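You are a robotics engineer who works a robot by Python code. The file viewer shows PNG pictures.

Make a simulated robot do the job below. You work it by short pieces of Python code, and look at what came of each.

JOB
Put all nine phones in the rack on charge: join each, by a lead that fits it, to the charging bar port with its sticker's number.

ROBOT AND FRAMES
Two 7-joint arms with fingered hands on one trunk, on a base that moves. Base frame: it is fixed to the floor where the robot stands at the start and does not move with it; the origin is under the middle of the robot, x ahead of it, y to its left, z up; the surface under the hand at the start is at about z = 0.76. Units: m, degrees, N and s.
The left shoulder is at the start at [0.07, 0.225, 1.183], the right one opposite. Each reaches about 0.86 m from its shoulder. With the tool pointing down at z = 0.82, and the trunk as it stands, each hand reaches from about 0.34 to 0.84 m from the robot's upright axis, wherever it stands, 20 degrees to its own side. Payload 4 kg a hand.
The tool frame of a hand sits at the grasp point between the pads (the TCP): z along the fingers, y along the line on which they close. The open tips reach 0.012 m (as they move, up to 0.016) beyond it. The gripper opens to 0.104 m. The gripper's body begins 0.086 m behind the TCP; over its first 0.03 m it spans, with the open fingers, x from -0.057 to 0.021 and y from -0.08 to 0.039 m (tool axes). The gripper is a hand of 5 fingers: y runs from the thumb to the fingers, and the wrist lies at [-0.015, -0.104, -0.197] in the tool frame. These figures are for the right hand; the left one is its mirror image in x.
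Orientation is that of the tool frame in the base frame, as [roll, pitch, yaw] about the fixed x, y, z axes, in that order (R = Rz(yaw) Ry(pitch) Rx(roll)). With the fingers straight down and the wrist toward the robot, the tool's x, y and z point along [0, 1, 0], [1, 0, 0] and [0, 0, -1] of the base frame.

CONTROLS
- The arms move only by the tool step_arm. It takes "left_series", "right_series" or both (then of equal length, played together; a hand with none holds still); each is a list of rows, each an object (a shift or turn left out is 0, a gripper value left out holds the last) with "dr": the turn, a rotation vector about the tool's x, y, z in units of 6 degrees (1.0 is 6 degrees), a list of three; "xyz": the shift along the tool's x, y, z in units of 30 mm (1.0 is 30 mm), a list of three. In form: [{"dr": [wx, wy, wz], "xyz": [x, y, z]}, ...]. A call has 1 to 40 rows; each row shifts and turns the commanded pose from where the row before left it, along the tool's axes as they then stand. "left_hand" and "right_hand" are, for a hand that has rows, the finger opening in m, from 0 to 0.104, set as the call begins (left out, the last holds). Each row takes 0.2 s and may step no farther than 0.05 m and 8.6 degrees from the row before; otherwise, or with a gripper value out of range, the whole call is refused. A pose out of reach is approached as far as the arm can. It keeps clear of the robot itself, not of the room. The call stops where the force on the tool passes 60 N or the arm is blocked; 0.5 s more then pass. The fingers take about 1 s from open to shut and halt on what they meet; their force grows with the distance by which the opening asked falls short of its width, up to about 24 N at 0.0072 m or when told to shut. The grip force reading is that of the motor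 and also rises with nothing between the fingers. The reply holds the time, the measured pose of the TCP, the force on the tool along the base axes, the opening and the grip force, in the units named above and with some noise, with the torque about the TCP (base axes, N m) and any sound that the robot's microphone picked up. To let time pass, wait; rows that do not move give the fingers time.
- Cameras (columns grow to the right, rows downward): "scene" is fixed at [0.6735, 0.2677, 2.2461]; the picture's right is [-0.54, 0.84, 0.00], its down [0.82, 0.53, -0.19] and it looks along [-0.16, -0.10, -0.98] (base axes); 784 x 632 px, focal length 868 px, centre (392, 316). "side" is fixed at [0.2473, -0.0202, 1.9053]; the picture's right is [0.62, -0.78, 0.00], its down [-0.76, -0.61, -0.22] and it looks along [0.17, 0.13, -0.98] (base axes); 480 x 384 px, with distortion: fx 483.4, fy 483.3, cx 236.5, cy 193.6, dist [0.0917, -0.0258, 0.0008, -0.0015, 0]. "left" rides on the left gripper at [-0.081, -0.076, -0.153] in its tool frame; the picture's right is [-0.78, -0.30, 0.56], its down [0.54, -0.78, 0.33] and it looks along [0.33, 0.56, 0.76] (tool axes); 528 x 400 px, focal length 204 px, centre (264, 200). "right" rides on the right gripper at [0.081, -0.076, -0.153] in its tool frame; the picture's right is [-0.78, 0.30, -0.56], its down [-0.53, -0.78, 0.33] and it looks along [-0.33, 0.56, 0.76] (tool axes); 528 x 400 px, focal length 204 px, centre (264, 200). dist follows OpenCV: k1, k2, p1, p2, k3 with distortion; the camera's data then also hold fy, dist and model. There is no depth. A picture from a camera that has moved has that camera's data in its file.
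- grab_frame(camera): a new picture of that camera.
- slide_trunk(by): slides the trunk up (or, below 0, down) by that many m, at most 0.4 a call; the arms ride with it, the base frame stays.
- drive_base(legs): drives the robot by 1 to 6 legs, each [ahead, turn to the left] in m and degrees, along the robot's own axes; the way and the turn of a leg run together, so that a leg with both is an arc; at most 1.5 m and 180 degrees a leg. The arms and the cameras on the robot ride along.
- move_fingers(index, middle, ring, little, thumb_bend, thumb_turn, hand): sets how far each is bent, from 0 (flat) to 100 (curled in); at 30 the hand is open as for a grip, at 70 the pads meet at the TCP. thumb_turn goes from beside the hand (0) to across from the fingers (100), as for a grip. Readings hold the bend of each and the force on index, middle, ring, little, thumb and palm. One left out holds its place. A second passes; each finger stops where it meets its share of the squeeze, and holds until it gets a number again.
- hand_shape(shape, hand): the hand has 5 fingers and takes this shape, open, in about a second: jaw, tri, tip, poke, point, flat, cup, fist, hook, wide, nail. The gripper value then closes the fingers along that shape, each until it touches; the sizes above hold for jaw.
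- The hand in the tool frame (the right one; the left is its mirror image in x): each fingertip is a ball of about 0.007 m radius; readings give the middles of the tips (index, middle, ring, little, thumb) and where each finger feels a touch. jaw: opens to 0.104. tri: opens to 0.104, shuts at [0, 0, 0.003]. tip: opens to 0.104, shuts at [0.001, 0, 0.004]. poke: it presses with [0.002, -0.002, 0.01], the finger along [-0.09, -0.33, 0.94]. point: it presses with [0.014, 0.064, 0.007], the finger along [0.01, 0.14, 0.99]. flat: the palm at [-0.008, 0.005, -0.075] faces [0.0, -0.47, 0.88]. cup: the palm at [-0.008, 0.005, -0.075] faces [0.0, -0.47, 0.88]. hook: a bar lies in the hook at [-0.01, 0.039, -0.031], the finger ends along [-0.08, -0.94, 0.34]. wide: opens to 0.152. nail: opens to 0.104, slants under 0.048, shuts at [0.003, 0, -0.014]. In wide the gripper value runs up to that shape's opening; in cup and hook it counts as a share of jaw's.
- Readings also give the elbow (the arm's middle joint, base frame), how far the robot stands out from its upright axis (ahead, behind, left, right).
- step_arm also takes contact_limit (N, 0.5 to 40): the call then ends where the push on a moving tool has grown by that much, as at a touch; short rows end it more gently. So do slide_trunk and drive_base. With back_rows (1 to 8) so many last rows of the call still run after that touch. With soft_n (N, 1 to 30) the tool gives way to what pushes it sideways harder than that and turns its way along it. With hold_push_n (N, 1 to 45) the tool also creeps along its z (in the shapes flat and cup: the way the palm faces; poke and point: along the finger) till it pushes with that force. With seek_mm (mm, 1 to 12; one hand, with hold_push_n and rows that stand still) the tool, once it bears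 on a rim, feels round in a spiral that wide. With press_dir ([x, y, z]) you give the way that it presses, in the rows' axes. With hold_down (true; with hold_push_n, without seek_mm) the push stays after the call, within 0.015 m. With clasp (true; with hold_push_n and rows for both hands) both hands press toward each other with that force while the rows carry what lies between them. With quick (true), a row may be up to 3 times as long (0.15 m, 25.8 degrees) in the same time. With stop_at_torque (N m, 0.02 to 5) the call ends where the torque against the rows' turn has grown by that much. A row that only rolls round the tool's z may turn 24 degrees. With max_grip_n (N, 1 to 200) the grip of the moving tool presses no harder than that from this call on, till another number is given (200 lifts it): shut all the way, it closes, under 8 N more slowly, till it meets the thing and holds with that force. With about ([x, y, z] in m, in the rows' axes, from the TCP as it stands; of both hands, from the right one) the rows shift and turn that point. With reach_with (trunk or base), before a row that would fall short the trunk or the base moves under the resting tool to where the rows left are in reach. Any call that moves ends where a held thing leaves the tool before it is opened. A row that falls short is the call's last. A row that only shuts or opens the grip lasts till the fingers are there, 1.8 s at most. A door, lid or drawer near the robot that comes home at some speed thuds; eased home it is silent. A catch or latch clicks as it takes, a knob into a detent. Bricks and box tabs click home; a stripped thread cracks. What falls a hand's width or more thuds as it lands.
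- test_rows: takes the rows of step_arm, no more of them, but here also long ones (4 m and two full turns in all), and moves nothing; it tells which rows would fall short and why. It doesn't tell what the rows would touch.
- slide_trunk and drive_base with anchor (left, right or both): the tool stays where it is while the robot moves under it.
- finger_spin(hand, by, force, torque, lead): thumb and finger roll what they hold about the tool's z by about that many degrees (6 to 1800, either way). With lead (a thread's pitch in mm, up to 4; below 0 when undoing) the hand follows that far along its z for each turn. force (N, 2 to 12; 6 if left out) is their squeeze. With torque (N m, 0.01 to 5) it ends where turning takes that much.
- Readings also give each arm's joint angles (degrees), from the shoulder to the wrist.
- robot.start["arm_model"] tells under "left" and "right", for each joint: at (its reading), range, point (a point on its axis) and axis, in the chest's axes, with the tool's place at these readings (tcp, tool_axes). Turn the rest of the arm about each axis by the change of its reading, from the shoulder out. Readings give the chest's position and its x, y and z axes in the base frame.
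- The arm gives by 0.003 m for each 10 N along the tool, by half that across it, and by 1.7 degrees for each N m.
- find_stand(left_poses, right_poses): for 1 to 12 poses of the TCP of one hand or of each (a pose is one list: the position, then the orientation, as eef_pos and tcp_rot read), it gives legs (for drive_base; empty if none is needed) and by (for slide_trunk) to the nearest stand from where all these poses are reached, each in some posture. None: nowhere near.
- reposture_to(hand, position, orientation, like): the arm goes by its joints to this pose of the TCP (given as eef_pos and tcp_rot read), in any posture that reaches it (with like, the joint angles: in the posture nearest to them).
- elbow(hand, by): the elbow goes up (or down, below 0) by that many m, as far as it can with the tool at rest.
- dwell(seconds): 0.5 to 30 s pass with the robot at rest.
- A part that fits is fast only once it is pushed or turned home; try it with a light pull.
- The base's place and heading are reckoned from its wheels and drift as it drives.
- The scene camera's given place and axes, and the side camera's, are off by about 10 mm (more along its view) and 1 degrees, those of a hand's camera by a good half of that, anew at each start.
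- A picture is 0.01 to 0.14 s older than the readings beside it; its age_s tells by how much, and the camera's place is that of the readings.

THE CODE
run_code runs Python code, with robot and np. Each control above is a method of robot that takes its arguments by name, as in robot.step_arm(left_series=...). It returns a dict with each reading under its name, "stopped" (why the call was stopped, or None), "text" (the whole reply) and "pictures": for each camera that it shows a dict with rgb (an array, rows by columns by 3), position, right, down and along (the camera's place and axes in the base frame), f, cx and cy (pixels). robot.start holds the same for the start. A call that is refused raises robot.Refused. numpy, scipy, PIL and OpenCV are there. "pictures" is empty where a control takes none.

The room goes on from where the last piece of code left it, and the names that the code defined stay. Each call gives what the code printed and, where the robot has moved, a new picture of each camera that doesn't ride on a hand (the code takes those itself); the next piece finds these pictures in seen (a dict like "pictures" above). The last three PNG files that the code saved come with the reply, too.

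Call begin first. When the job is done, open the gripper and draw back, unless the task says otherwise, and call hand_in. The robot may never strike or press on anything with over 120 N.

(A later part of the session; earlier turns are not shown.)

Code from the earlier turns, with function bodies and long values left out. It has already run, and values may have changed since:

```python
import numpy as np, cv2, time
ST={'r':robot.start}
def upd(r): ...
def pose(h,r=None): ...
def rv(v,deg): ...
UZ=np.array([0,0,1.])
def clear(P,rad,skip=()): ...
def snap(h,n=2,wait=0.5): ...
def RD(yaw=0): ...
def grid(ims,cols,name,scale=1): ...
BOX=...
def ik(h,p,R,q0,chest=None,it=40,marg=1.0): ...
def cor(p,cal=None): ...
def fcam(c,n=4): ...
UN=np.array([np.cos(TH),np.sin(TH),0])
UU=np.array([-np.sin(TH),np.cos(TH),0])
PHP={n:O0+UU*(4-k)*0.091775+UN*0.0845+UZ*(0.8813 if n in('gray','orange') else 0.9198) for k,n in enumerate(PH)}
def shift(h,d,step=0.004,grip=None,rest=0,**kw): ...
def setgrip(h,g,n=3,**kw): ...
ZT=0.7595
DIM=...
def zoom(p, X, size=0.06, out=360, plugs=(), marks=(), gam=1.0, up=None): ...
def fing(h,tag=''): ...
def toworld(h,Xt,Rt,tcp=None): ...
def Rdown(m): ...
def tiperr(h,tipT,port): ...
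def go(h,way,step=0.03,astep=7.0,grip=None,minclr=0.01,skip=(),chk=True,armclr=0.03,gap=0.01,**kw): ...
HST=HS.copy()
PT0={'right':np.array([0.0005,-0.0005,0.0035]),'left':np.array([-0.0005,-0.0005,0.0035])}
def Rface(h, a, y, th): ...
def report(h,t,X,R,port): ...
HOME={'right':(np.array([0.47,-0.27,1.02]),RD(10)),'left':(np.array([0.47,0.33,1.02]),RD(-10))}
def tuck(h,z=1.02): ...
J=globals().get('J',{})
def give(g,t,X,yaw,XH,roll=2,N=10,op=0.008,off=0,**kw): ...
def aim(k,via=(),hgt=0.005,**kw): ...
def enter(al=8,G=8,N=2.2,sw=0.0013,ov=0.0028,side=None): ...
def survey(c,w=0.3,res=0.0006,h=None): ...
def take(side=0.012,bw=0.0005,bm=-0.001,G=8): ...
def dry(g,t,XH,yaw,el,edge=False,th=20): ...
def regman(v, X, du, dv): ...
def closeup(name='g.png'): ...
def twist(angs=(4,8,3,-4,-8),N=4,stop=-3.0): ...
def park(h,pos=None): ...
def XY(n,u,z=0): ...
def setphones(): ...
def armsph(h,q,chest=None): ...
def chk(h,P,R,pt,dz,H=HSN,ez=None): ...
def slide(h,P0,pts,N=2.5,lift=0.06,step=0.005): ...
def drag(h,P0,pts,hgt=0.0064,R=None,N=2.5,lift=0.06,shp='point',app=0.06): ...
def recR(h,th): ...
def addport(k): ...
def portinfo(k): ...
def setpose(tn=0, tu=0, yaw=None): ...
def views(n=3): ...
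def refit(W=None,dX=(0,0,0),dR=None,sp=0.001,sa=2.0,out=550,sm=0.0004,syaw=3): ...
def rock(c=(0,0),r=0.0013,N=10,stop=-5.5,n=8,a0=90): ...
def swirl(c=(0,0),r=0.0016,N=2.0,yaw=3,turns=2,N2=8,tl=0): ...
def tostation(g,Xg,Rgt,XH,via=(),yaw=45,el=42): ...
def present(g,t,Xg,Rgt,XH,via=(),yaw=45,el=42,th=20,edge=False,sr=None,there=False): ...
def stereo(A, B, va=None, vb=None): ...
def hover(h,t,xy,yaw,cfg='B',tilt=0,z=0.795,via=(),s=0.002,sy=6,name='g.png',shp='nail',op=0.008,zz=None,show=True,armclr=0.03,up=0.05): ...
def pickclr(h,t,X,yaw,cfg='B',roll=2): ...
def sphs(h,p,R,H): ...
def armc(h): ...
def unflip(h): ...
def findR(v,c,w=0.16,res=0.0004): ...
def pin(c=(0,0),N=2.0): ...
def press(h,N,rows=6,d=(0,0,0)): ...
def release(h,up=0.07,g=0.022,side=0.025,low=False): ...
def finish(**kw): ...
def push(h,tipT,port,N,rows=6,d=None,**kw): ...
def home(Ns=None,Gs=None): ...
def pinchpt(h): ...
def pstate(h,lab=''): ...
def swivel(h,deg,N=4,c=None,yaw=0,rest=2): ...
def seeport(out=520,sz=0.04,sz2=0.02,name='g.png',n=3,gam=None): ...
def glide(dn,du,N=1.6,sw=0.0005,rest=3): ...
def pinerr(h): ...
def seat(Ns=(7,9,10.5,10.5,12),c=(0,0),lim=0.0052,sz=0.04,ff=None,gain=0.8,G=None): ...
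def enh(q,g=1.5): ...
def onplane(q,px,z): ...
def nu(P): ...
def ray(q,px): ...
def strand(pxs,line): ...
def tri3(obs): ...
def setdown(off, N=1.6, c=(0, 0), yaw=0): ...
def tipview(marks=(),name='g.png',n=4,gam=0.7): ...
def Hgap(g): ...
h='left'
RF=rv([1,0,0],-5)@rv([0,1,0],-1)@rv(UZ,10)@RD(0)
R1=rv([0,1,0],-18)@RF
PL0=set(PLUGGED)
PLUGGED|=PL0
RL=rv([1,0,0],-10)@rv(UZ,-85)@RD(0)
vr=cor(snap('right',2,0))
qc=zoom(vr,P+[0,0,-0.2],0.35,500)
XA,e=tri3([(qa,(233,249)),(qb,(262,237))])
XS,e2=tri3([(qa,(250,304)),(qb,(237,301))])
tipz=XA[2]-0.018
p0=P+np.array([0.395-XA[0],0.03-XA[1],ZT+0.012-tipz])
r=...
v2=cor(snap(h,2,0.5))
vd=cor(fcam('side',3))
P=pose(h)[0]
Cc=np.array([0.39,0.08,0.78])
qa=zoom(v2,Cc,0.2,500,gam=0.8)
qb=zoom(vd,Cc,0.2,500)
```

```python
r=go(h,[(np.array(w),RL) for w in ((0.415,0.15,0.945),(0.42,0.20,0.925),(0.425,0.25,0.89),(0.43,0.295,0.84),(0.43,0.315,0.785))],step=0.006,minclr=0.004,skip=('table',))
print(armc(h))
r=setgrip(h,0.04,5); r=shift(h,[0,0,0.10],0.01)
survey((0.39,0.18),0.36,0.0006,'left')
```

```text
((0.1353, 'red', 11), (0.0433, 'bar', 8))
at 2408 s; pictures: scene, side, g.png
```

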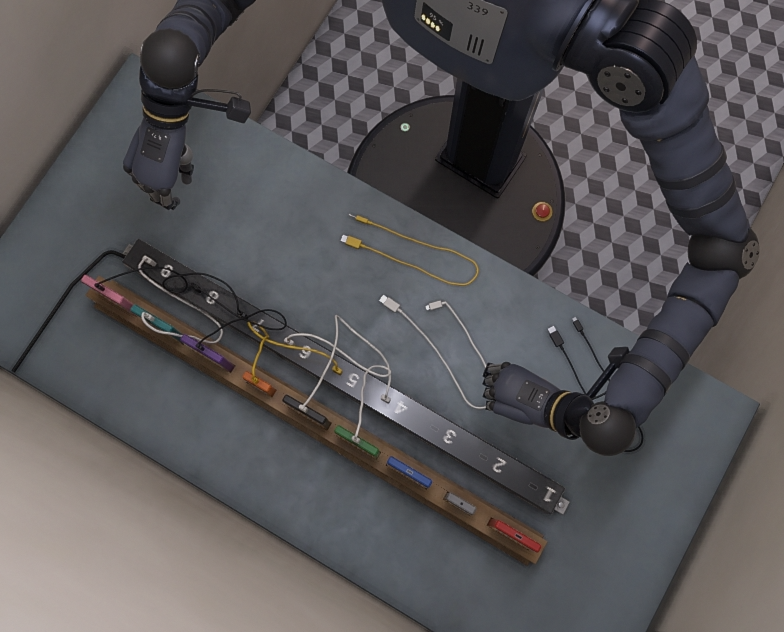

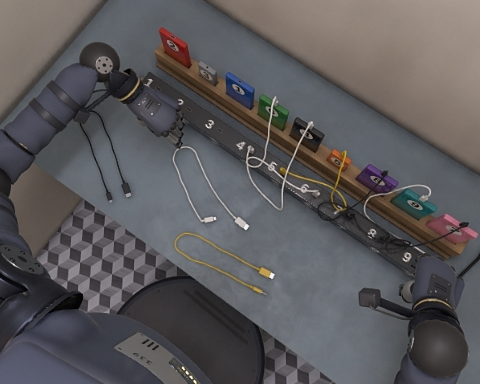

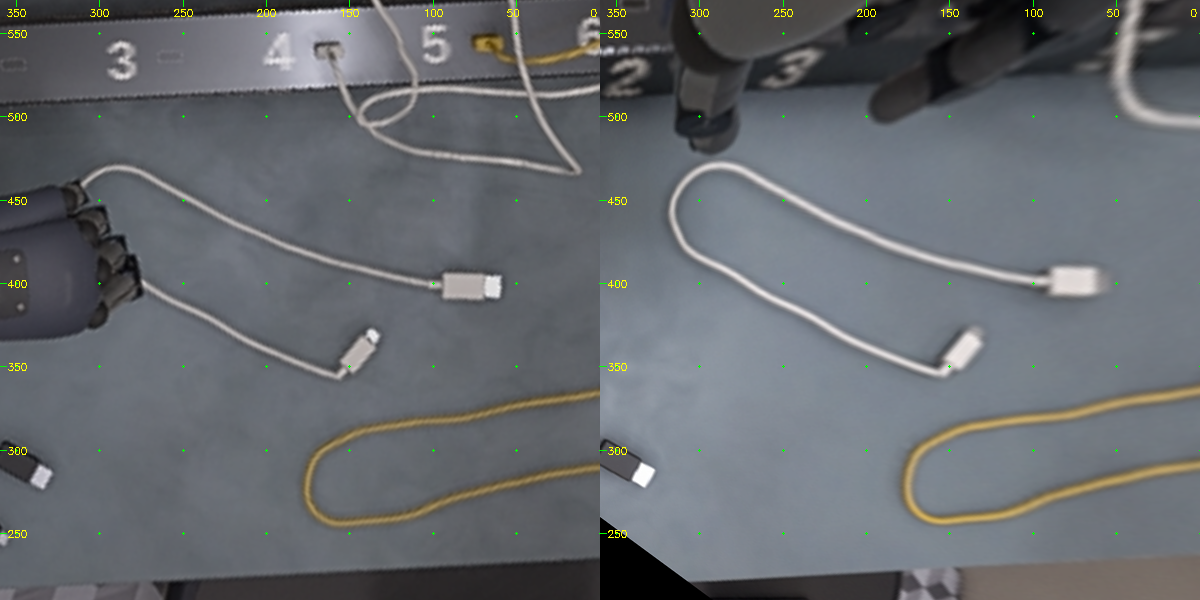

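```python
go('left',[(np.array([0.44,0.33,0.98]),rv(UZ,-45)@RD(0)),HOME['left']],minclr=0.004); tuck('left',1.0); print(ST['r']['left_joint angles'])
for y in (0.05,0.10,0.15): dry('right','A',(0.44,y,0.96),45,42,th=15)
X,yw=hover('right','A',(0.399,0.081),-91,via=[(np.array([0.41,-0.08,0.95]),RD(0))])
```

```text
[13.5, 31.3, 12.2, 124.5, 40.9, -101.3, 1.8]
right [ 20.   3. -21.  99.  56. -86.   4.] 0.0 (0.1111, 'port6', 8) (0.1463, 'table', 2)
left [ -9.   7.  -0. 117.  80. -57. -56.] 0.0 (0.1427, 'port5', 1) (0.1699, 'table', 4)
right [ 22.  -2. -26.  96.  52. -83.   6.] 0.0001 (0.1073, 'port5', 8) (0.1494, 'table', 2)
left [ -9.   8.   8. 115.  86. -64. -59.] 0.0 (0.1444, 'port5', 1) (0.1703, 'table', 4)
right [ 24.  -7. -30.  90.  48. -79.   8.] 0.0 (0.107, 'plugblack', 9) (0.1563, 'table', 2)
left [ -8.  10.  16. 112.  92. -70. -61.] 0.0 (0.1388, 'port4', 1) (0.1697, 'table', 4)
plug [0.4002 0.0821 0.7633] -92.2 q [8.4, 0.2, -57.5, 96.8, -24.6, -81.6, 58.9] elbow [0.1296, -0.2082, 0.9431] pick clearance ((0.0698, 'bar', 2), (0.1413, 'table', 5))
at 2417 s; pictures: scene, side, g.png
```

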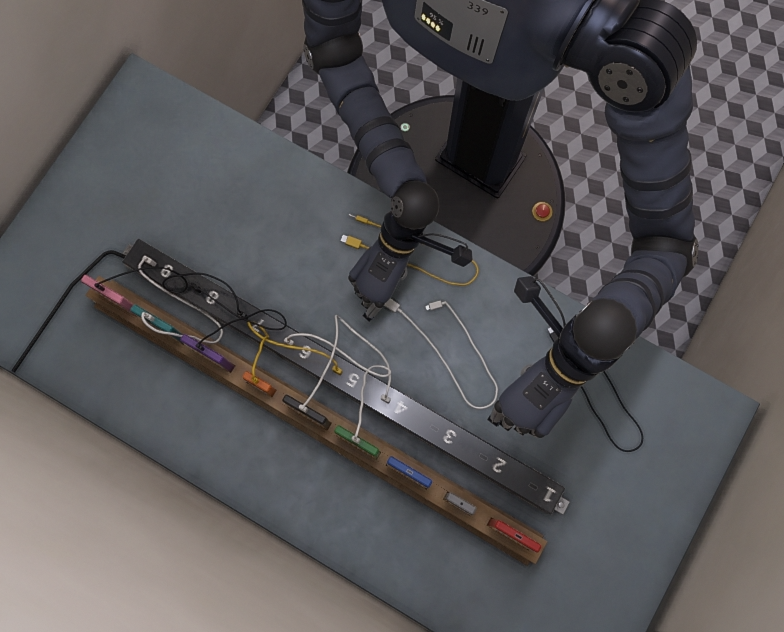

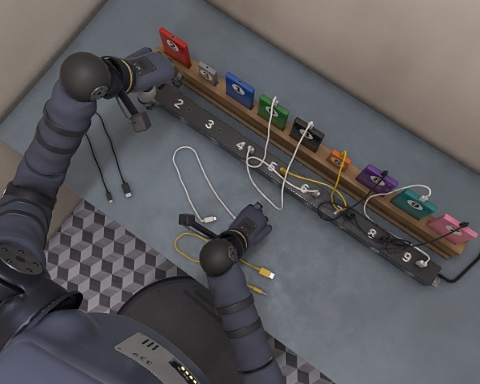

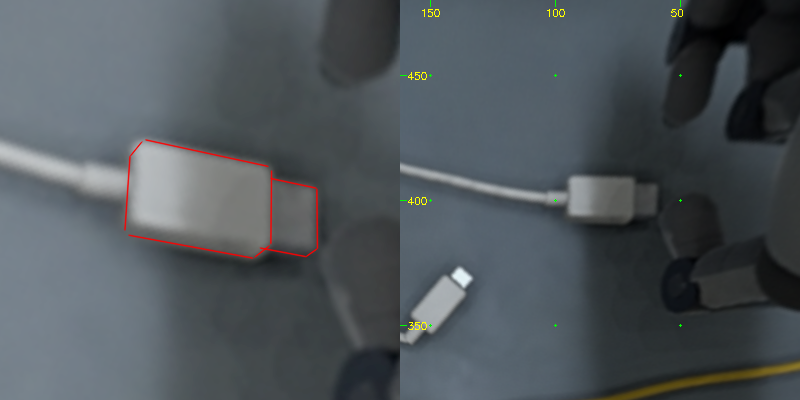

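```python
give('right','A',X,yw,(0.44,0.10,0.96),th=15)
```

```text
down: along -1.1 across -0.2 tip heights [9.  9.8] [0.7, 0.0, 0.0, 0.0, 3.3, 0.0]
shut: heights [8.4 7.8] 0.0119 [11.7, 0.1, 0.0, 0.0, 10.2, 0.0] None
lift None 0.0109 [8.7, 0.0, 0.0, 0.0, 8.7, 0.0]
 t 2429.9 gap 0.0109 ff [8.6, 0.0, 0.1, 0.0, 8.6, 0.1] F [0.0, 0.1, 0.0] tips [0.0025, 0.0125, -0.013] [0.0021, -0.0137, -0.0152] touch [[0.0008, 0.0072, -0.0104], None, None, None, [-0.0009, -0.0094, -0.0109]] pos [0.4398, 0.1031, 0.9475] stop None []
fit shift [-0.8  0.4  2. ] [2.  2.2 0.6] receiver sees it off by [ 0.  -1.  -0.1]
at 2430 s; pictures: scene, side, g.png
```

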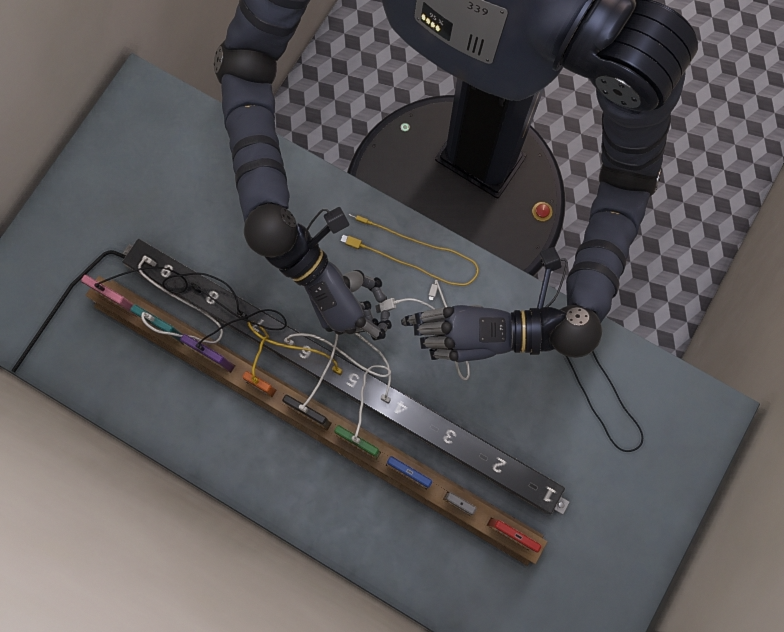

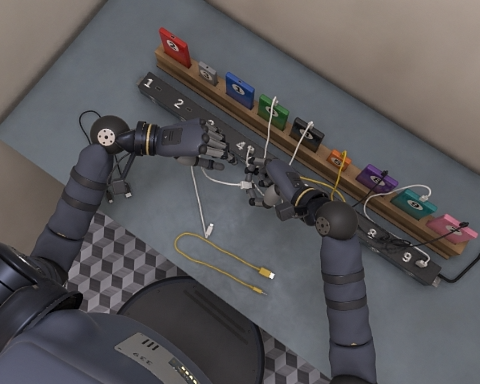

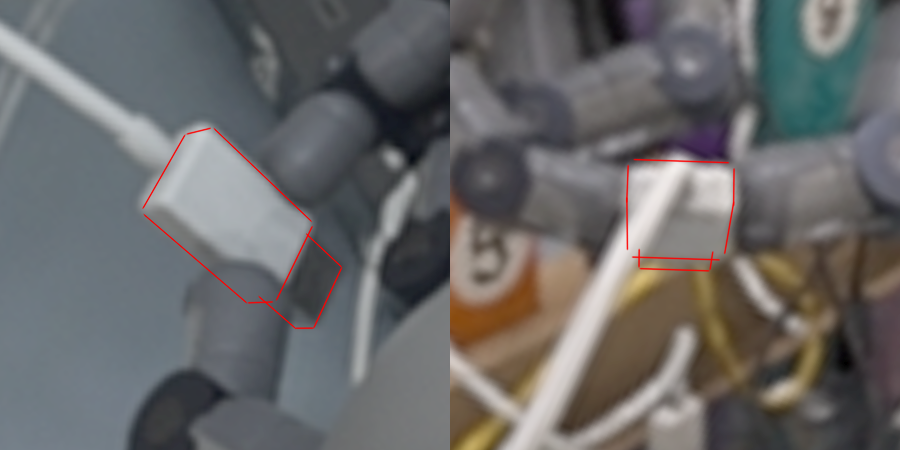

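```python
take()
```

```text
receiver off (a,w,m) [-0.3  0.4 -0.6] [0.0, 0.0, 0.0, 0.0, 0.0, 0.1]
shut t 2435.7 gap 0.0001 ff [9.4, 0.0, 0.1, 0.0, 7.4, 0.1] F [0.8, -0.3, 1.7] tips [-0.0006, 0.008, 0.0054] [0.0004, -0.0099, 0.0031] touch [[-0.0007, 0.0045, 0.0053], None, None, None, [0.0002, -0.0039, 0.0032]] pos [0.4367, 0.1057, 0.9654] stop None []
t 2440.4 touch-ball idx [-0.6 -4.9 -0.3] th [-1.   4.9  0.1] centres apart 18.1 mid touch [-0.4 -0.9  4. ] N 8.5
centre-pinch (a,w,m) [ 3.  -0.5 -0. ]
at 2440 s; pictures: scene, side, g0.png
```

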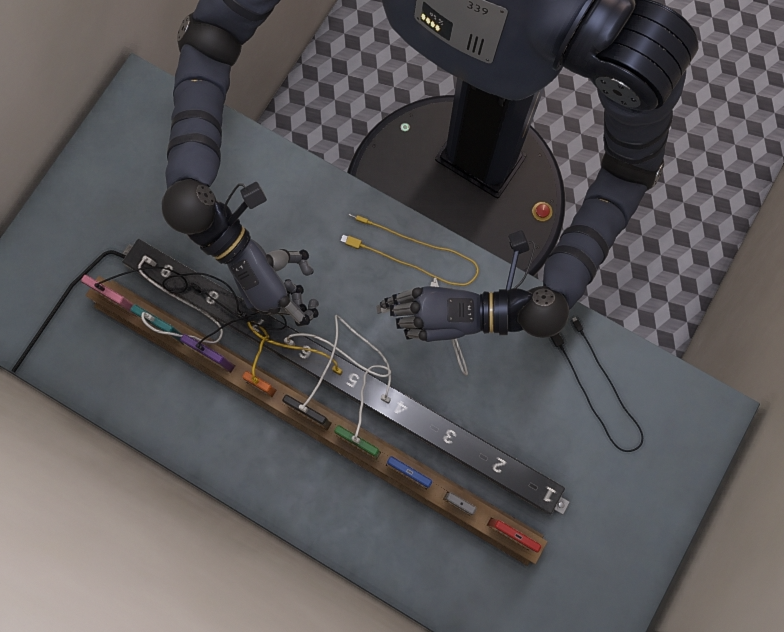

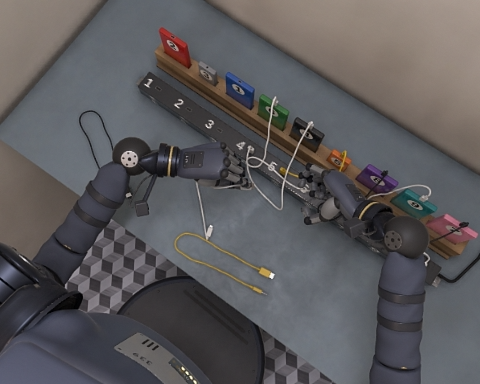

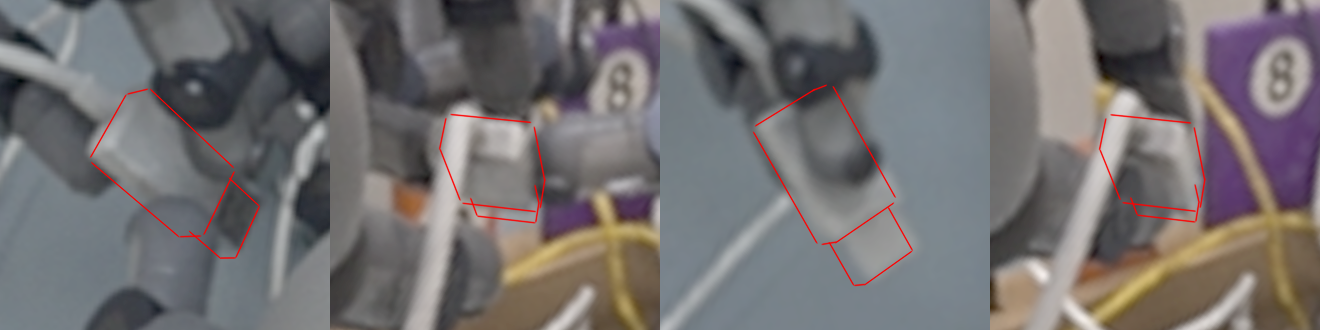

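```python
aim(2,via=[(0.45,0.24,0.95),(0.50,0.345,0.90)],hgt=0.005)
print(J['W'][0]['position']-J['port']); pstate('left')
```

```text
elbow [0.1309, 0.3364, 0.9619]
reg [array([ 1.5, -2.1,  0.9]), array([ 0.1, -1.8,  0.3])]
t 2452.6 touch-ball idx [-0.3 -5.1 -0.3] th [-1.   5.1  0.5] centres apart 18.1 mid touch [-0.3 -0.9  4.2] N 8.6
tilt n -0.5 u -0.8 yaw 0.7 tip err [-0.1 -1.2  6.4] centre-pinch (a,w,m) [ 1.6 -1.5  0.1]
fit moved [-1.6 -0.9  0.1] [-0.4  0.3 -0.8] tips [-0.0006  0.008   0.0054] [ 0.0013 -0.0098  0.0028] 8.5
[-0.1527 -0.1238  0.0402]
 pinch [ 0.   0.6 29.9] lineyaw -7.8 lean -14.8 F [-0.   0.3 -0. ] ff 8.5 8.6 dx -1.9 dy 17.8
at 2453 s; pictures: scene, side, g.png
```

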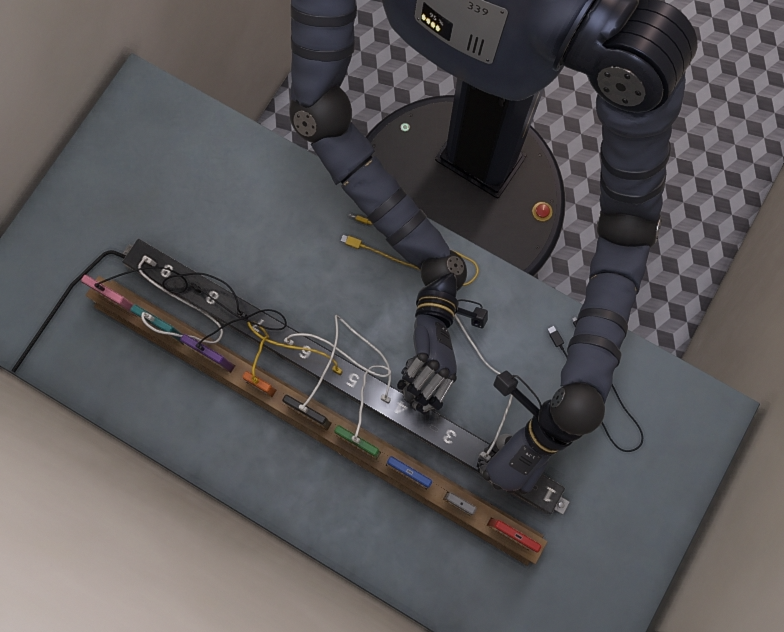

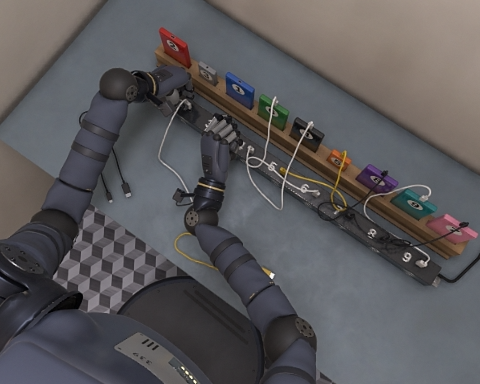

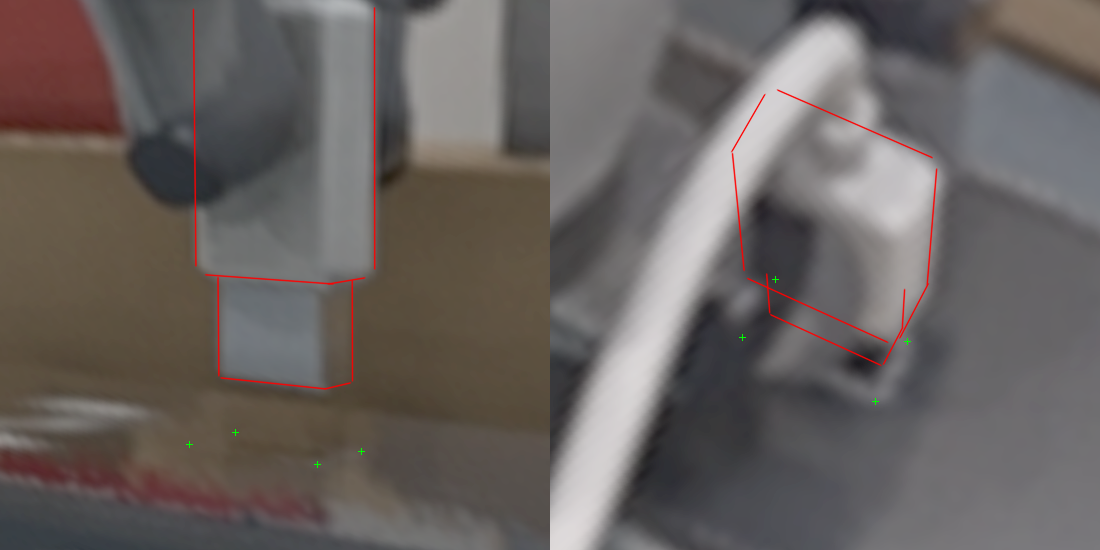

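```python
d=enter(); pstate('left')
for k in range(3):
    if d<-4.2: break
    r=swivel('left',0,5,c=(-0.0003,0.0012),yaw=3,rest=3); e=tiperr('left',J['tipT'],J['port']); print(e); d=e[2]
closeup('g1.png')
```

```text
edge [0.  3.3 2. ]
touch [ 0.3  3.7 -2.7] [0.  0.1 0.3]
slid edge [ 0.6  7.6 -2.7] [ 0.6 -0.2  2.1]
4.5N edge [ 1.1  8.9 -4.8] [ 0.3 -0.3  2.9]
upright tip [ 0.  -0.5 -2.1] [0.5 1.5 5.1]
push 7 err [-0.6  1.3 -4. ] F(n,u,z) [0.1 1.8 6. ] ff 11.2 11.1 dx -4.1 heard None 
 pinch [-1.2 -0.5 20.2] lineyaw -15.3 lean -13.5 F [0.1 1.8 6. ] ff 11.2 11.1 dx -4.1 dy 17.2  
swivel pinch [-0.  -0.4 22.1] lineyaw -16.7 lean -13.7 F [-0.2  1.1  4.8] ff 10.6 10.7 dx -5.6 dy 17.2  
[ 0.4  2.  -2.4]
swivel pinch [-1.2  0.5 21.7] lineyaw -13.8 lean -13.6 F [-0.5 -0.1  5. ] ff 10.7 10.7 dx -5.6 dy 17.2  
[-0.9  2.9 -2.8]
swivel pinch [-0.6  1.6 21.1] lineyaw -11.7 lean -13.7 F [-0.5 -0.5  4.3] ff 10.4 11.0 dx -5.6 dy 15.9  
[ 0.1  4.  -3.6]
at 2471 s; pictures: scene, side, g.png, g1.png
```

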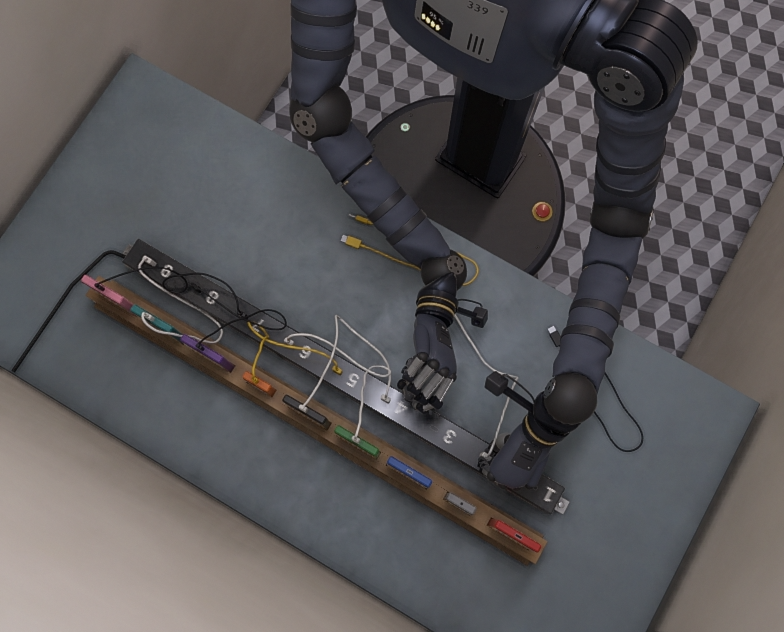

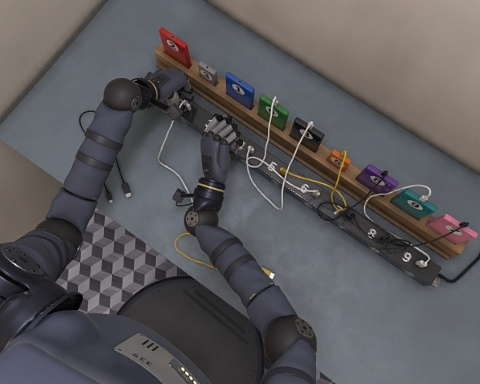

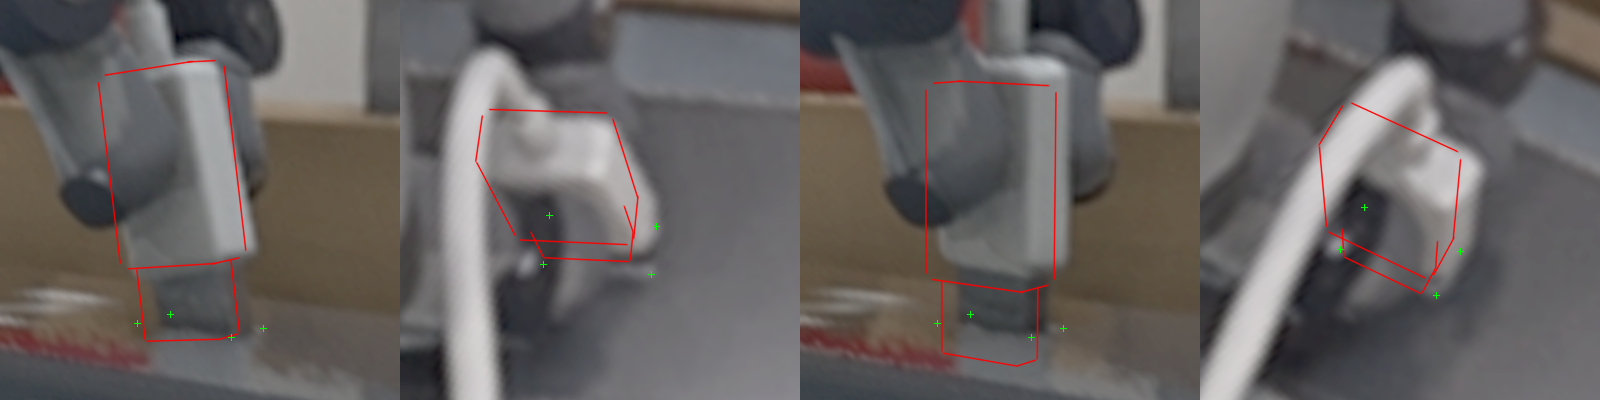

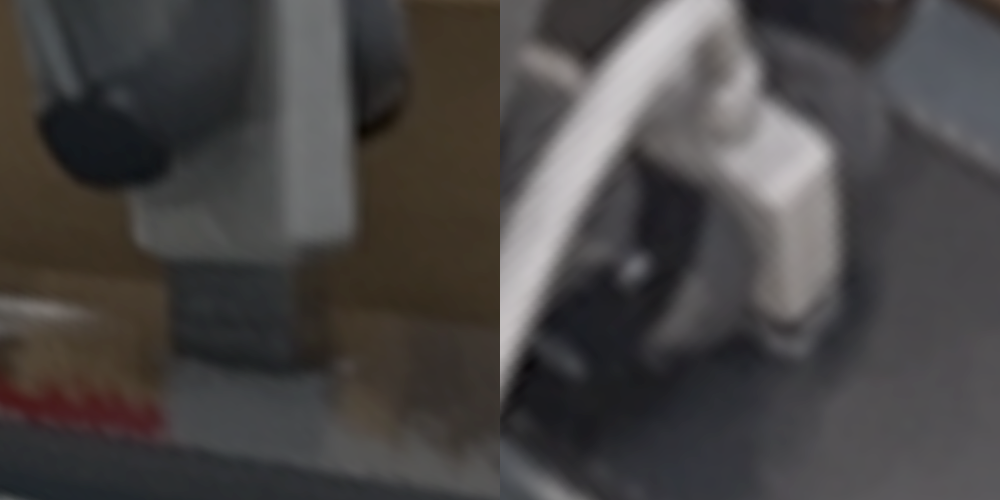

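```python
code='''
def reseed(off=(0,0,-1.5),yaw=0):
    h,t=J['rec'],J['t']; X,R=toworld(h,J['Xt'],J['Rt']); R1=rv(UZ,yaw)@Rdown(UN*np.sign(J['Rt'][1,2])); L=DIM[t][0][0]/2+DIM[t][1][0]
    T=J['port']+(UN*off[0]+UU*off[1]+UZ*off[2])/1000; J['Xt'],J['Rt'],J['tipT']=report(h,t,T-R1[:,0]*L,R1,J['port'])
'''
open('lib64.py','a').write(code); exec(code)
r=push('left',J['tipT'],J['port'],4,5,max_grip_n=7); pstate('left')
reseed((0,0,-1.5),-3); refit(syaw=6,sm=0.001)
```

```text
push 4 err [-1.   3.4 -3.9] F(n,u,z) [ 0.2 -0.7  3.4] ff 9.5 9.2 dx -2.9 heard None 
 pinch [-1.7  4.  20. ] lineyaw -2.1 lean -13.8 F [ 0.2 -0.7  3.4] ff 9.5 9.2 dx -2.9 dy 17.6  
tilt n 0.0 u 0.0 yaw -3.0 tip err [ 0.   0.  -1.5] centre-pinch (a,w,m) [-0.5 -3.9  1.9]
reg [array([ 0.9, -1.2,  0.4]), array([0.8, 0.1, 0.3])]
t 2473.4 touch-ball idx [ 1.  -5.  -0.2] th [-1.2  5.7 -0.1] centres apart 17.9 mid touch [-0.5 -1.2  3.8] N 9.5
tilt n 0.9 u -0.9 yaw -0.3 tip err [ 0.1  0.6 -0.5] centre-pinch (a,w,m) [-1.5 -3.1  1.5]
fit moved [-1.   0.9  0.4] [-2.7 -0.9 -0.8] tips [-0.0019  0.0072  0.0049] [ 0.001  -0.0104  0.003 ] 9.6
at 2473 s; pictures: scene, side, g.png
```

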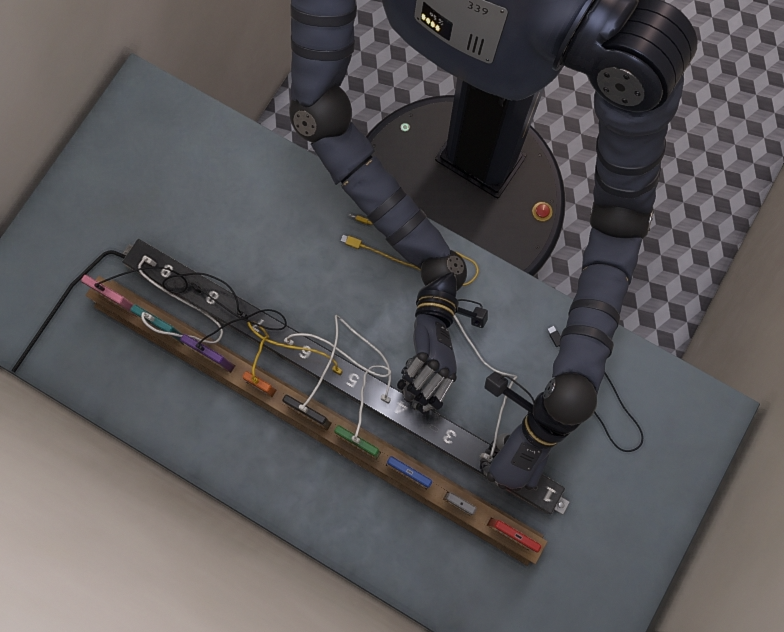

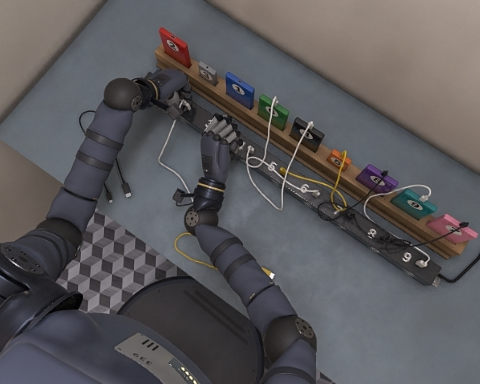

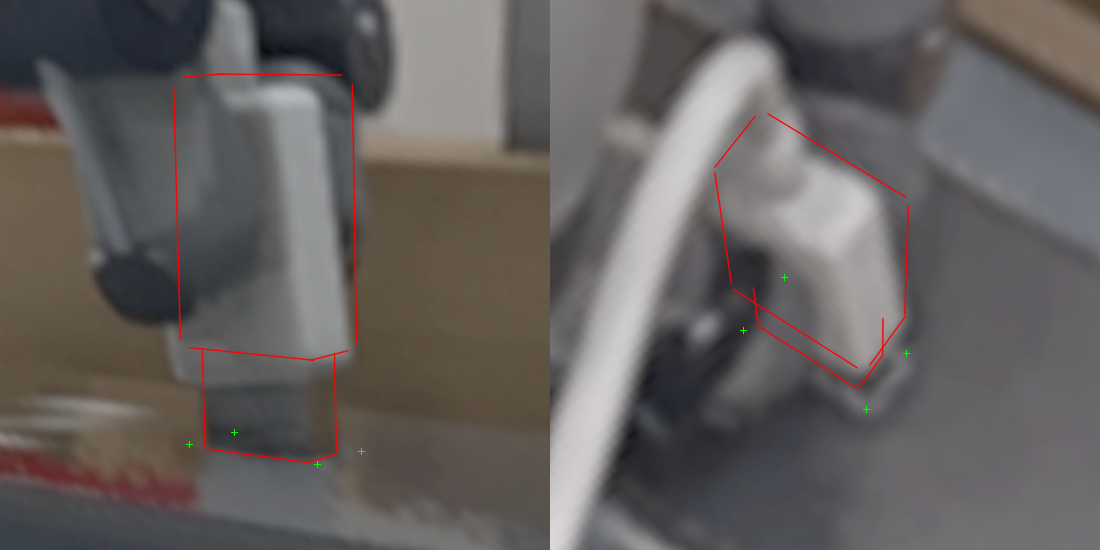

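```python
reseed((0,0,-3),0)
for N in (4,6,8):
    e=(np.array([-0.001,0.0008])-pinerr('left')[:2])*0.8
    r=push('left',J['tipT'],J['port'],N,5,d=UN*e[0]+UU*e[1]); pstate('left')
closeup()
```

```text
tilt n 0.0 u 0.0 yaw 0.0 tip err [ 0.  0. -3.] centre-pinch (a,w,m) [ 1.  -4.   1.7]
push 4 err [ 2.2 -1.9 -4.2] F(n,u,z) [ 0.4 -0.2  3.7] ff 9.4 9.3 dx -2.9 heard None 
 pinch [ 0.5  2.1 18.8] lineyaw -2.1 lean -13.7 F [ 0.4 -0.2  3.7] ff 9.4 9.3 dx -2.9 dy 17.6  
push 6 err [ 1.5 -1.7 -4.3] F(n,u,z) [0.6 0.2 5.5] ff 9.9 9.3 dx -2.9 heard None 
 pinch [-0.3  2.3 18.7] lineyaw -2.1 lean -13.7 F [0.6 0.2 5.5] ff 9.9 9.3 dx -2.9 dy 17.6  
push 8 err [ 1.  -4.  -4.5] F(n,u,z) [0.6 0.6 7.2] ff 10.3 9.7 dx -2.9 heard None 
 pinch [-0.9 -0.1 18.5] lineyaw -2.0 lean -13.6 F [0.6 0.6 7.2] ff 10.3 9.7 dx -2.9 dy 17.6
at 2479 s; pictures: scene, side, g.png
```

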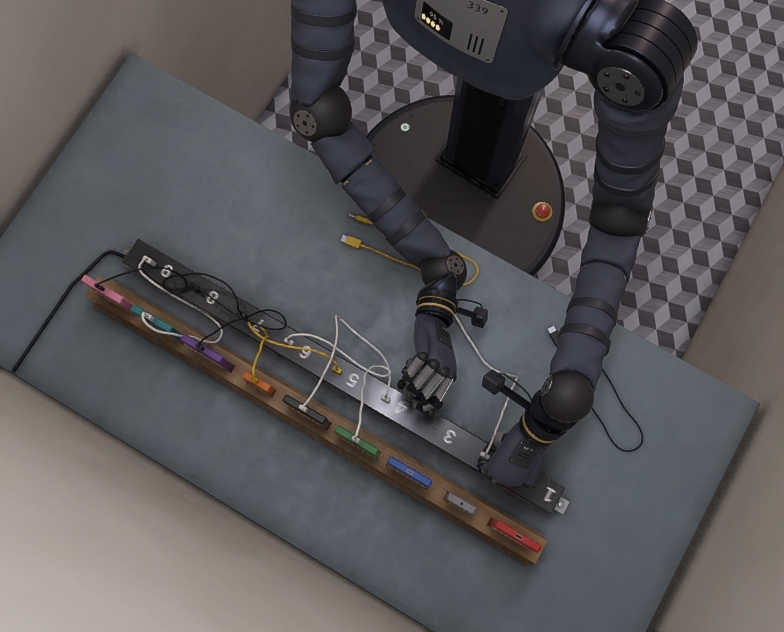

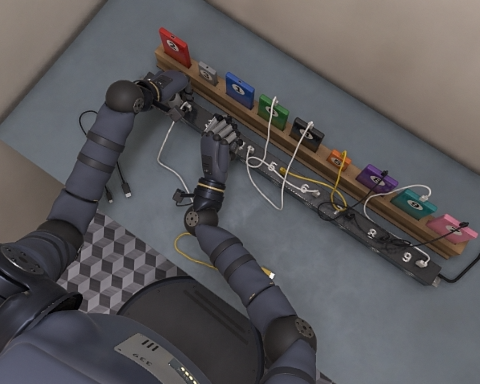

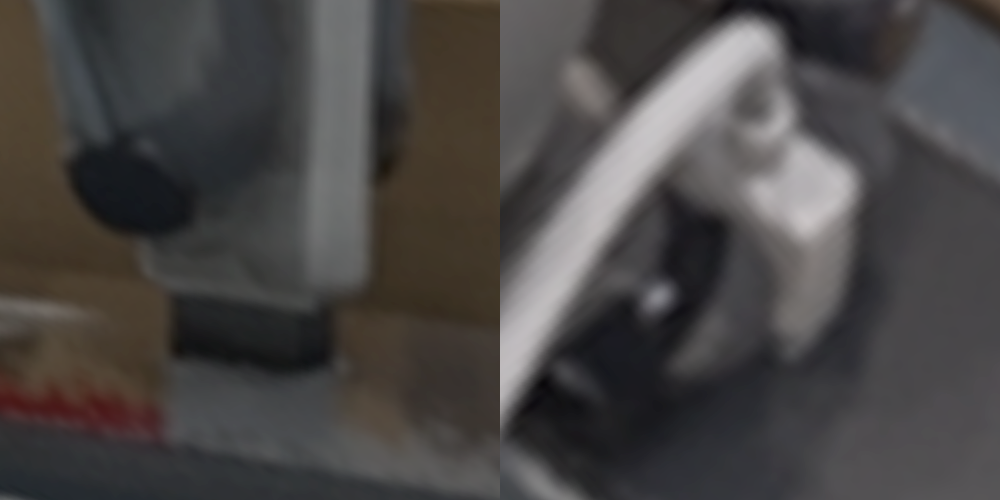

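```python
r=push('left',J['tipT'],J['port'],7,2,d=UU*0.0007-UN*0.0004)
ok=home()
```

```text
push 7 err [ 1.  -3.3 -4. ] F(n,u,z) [1.1 0.6 6.6] ff 10.4 9.2 dx -2.9 heard None 
push 11 err [ 0.5 -3.7 -6.2] F(n,u,z) [ 0.2 -1.   9.7] ff 19.4 18.7 dx -3.4 heard None 
push 16 err [  2.6  -5.2 -11.2] F(n,u,z) [ 0.5 -2.4 12.5] ff 25.2 25.1 dx -5.2 heard snap 
push 2 err [ 1.3 -6.3 -9.6] F(n,u,z) [ 1.8 -3.   6.7] ff 24.7 21.8 dx -4.2 heard None 
SNAPPED
at 2484 s; pictures: scene, side, g1.png
```

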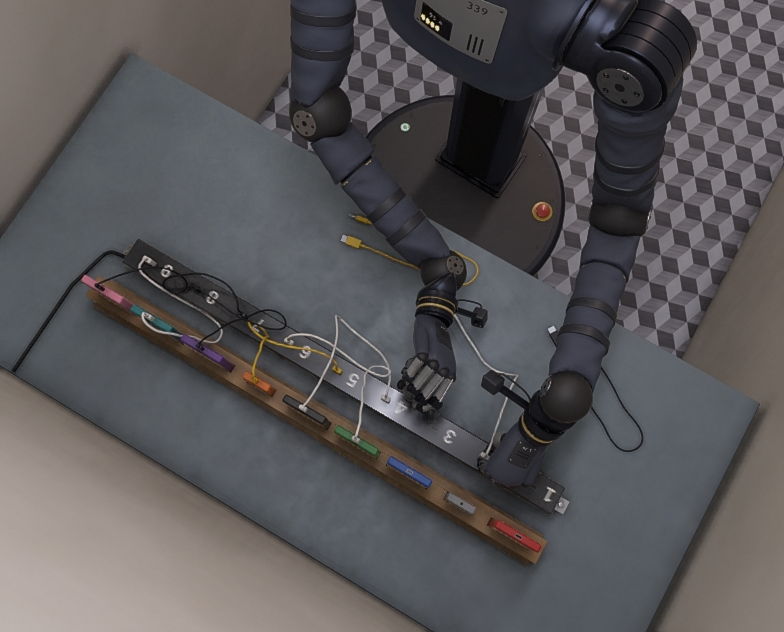

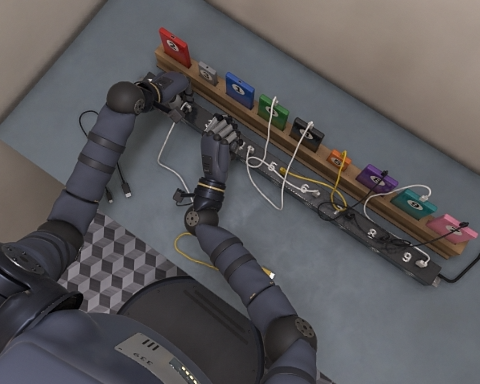

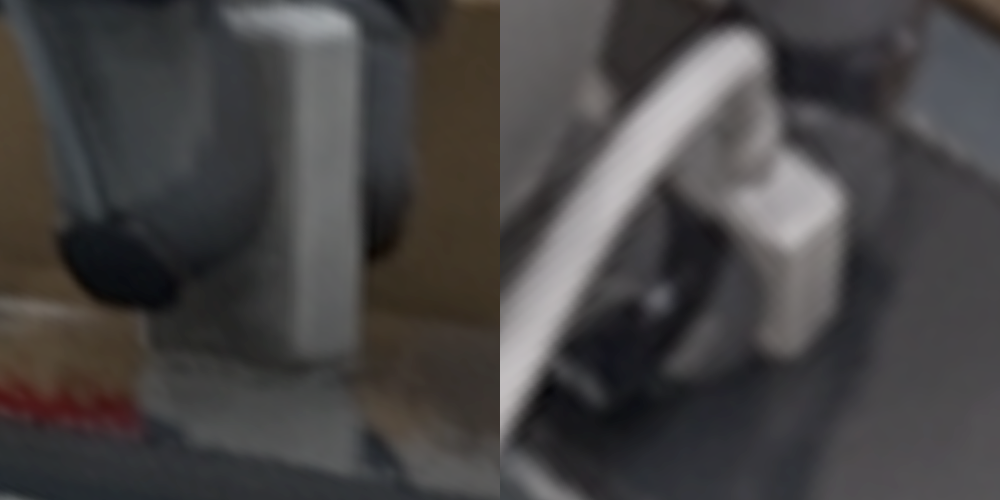

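```python
finish(); survey((0.40,0.24),0.36,0.0006,'left'); print(ST['r']['right_joint angles'],ST['r']['right_elbow'])
```

```text
released None [-0.1, -0.1, -0.2] [0.0, 0.1, 0.0, 0.0, 0.1, 0.0] None
[18.6, 30.8, -6.4, 129.4, 33.0, -101.1, 17.7] [0.1782, -0.3938, 1.0033]
at 2500 s; pictures: scene, side, g.png
```

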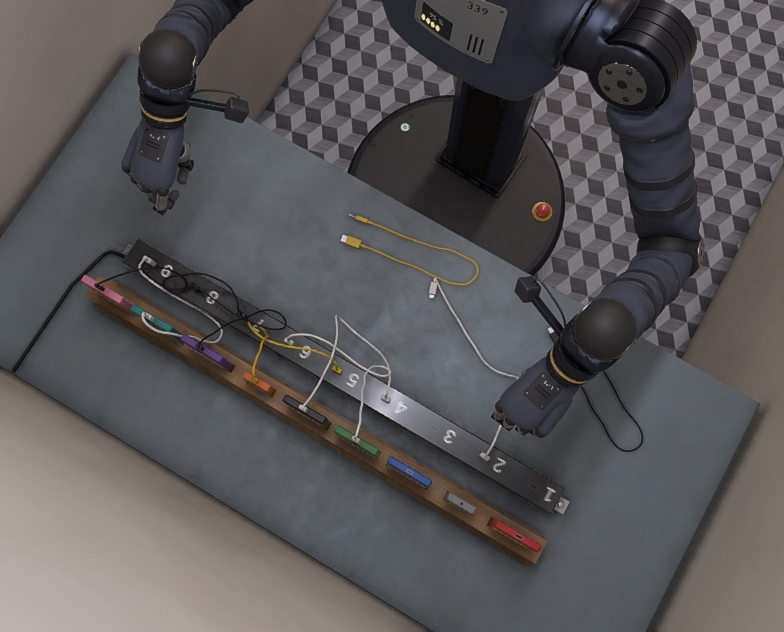

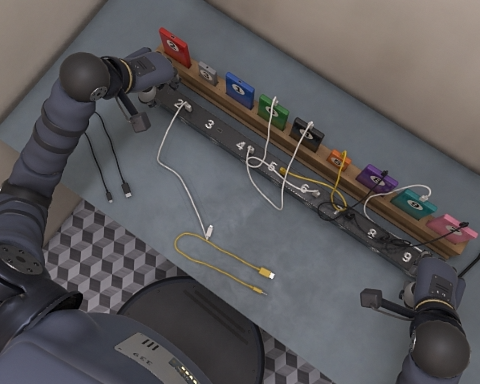

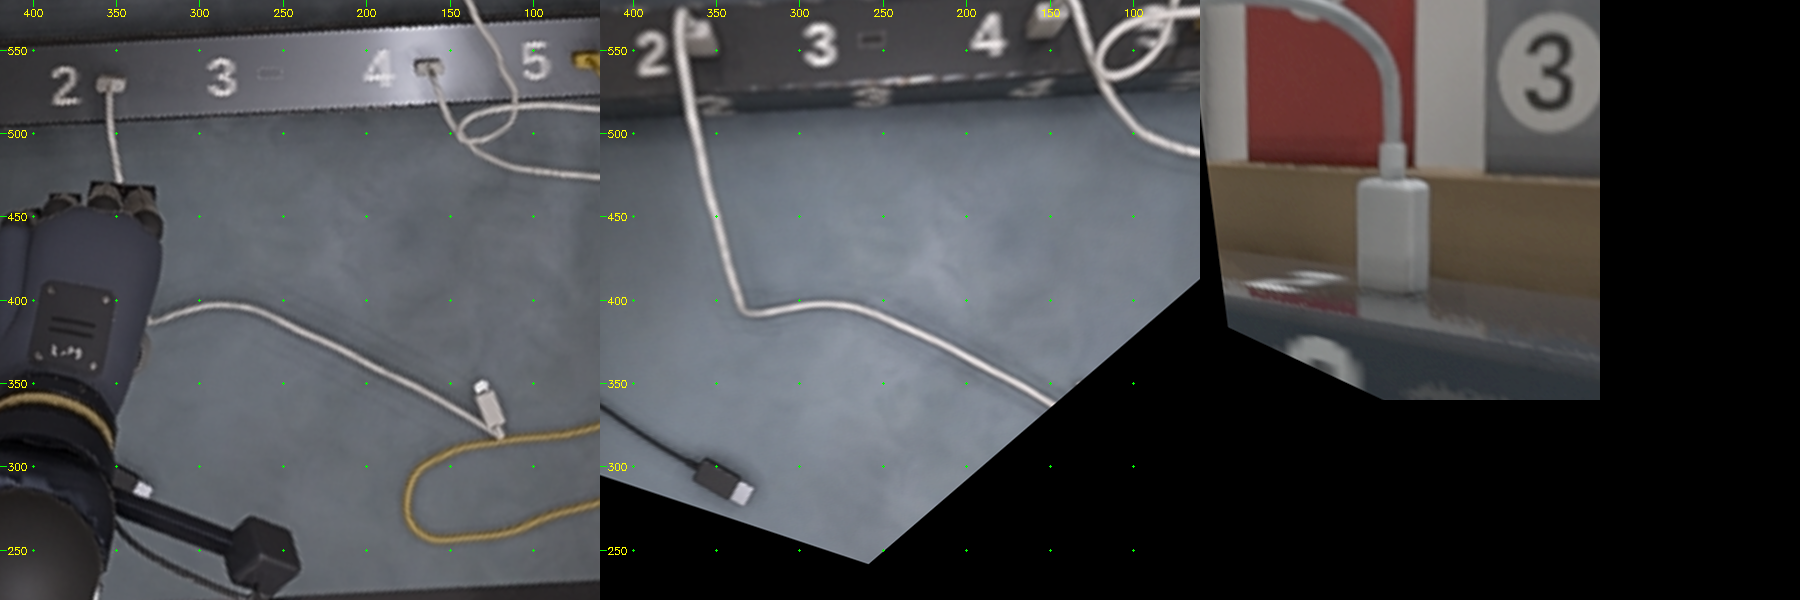

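```python
Rd=rv(UZ,-40)@RD(0)
drag('left',(0.339,0.127),[(0.365,0.125),(0.385,0.105),(0.39,0.08)],hgt=0.0064,R=Rd,N=2.5,lift=0.07)
go('left',(np.array([0.38,0.23,0.88]),rv(UZ,-20)@RD(0)),minclr=0.005)
survey((0.38,0.12),0.24,0.0005,'left')
```

```text
down [0.3384 0.1278 0.7727] False
slid [0.3914 0.0757 0.7656] [0.5, 0.7, 2.2] None
at 2515 s; pictures: scene, side, g.png
```

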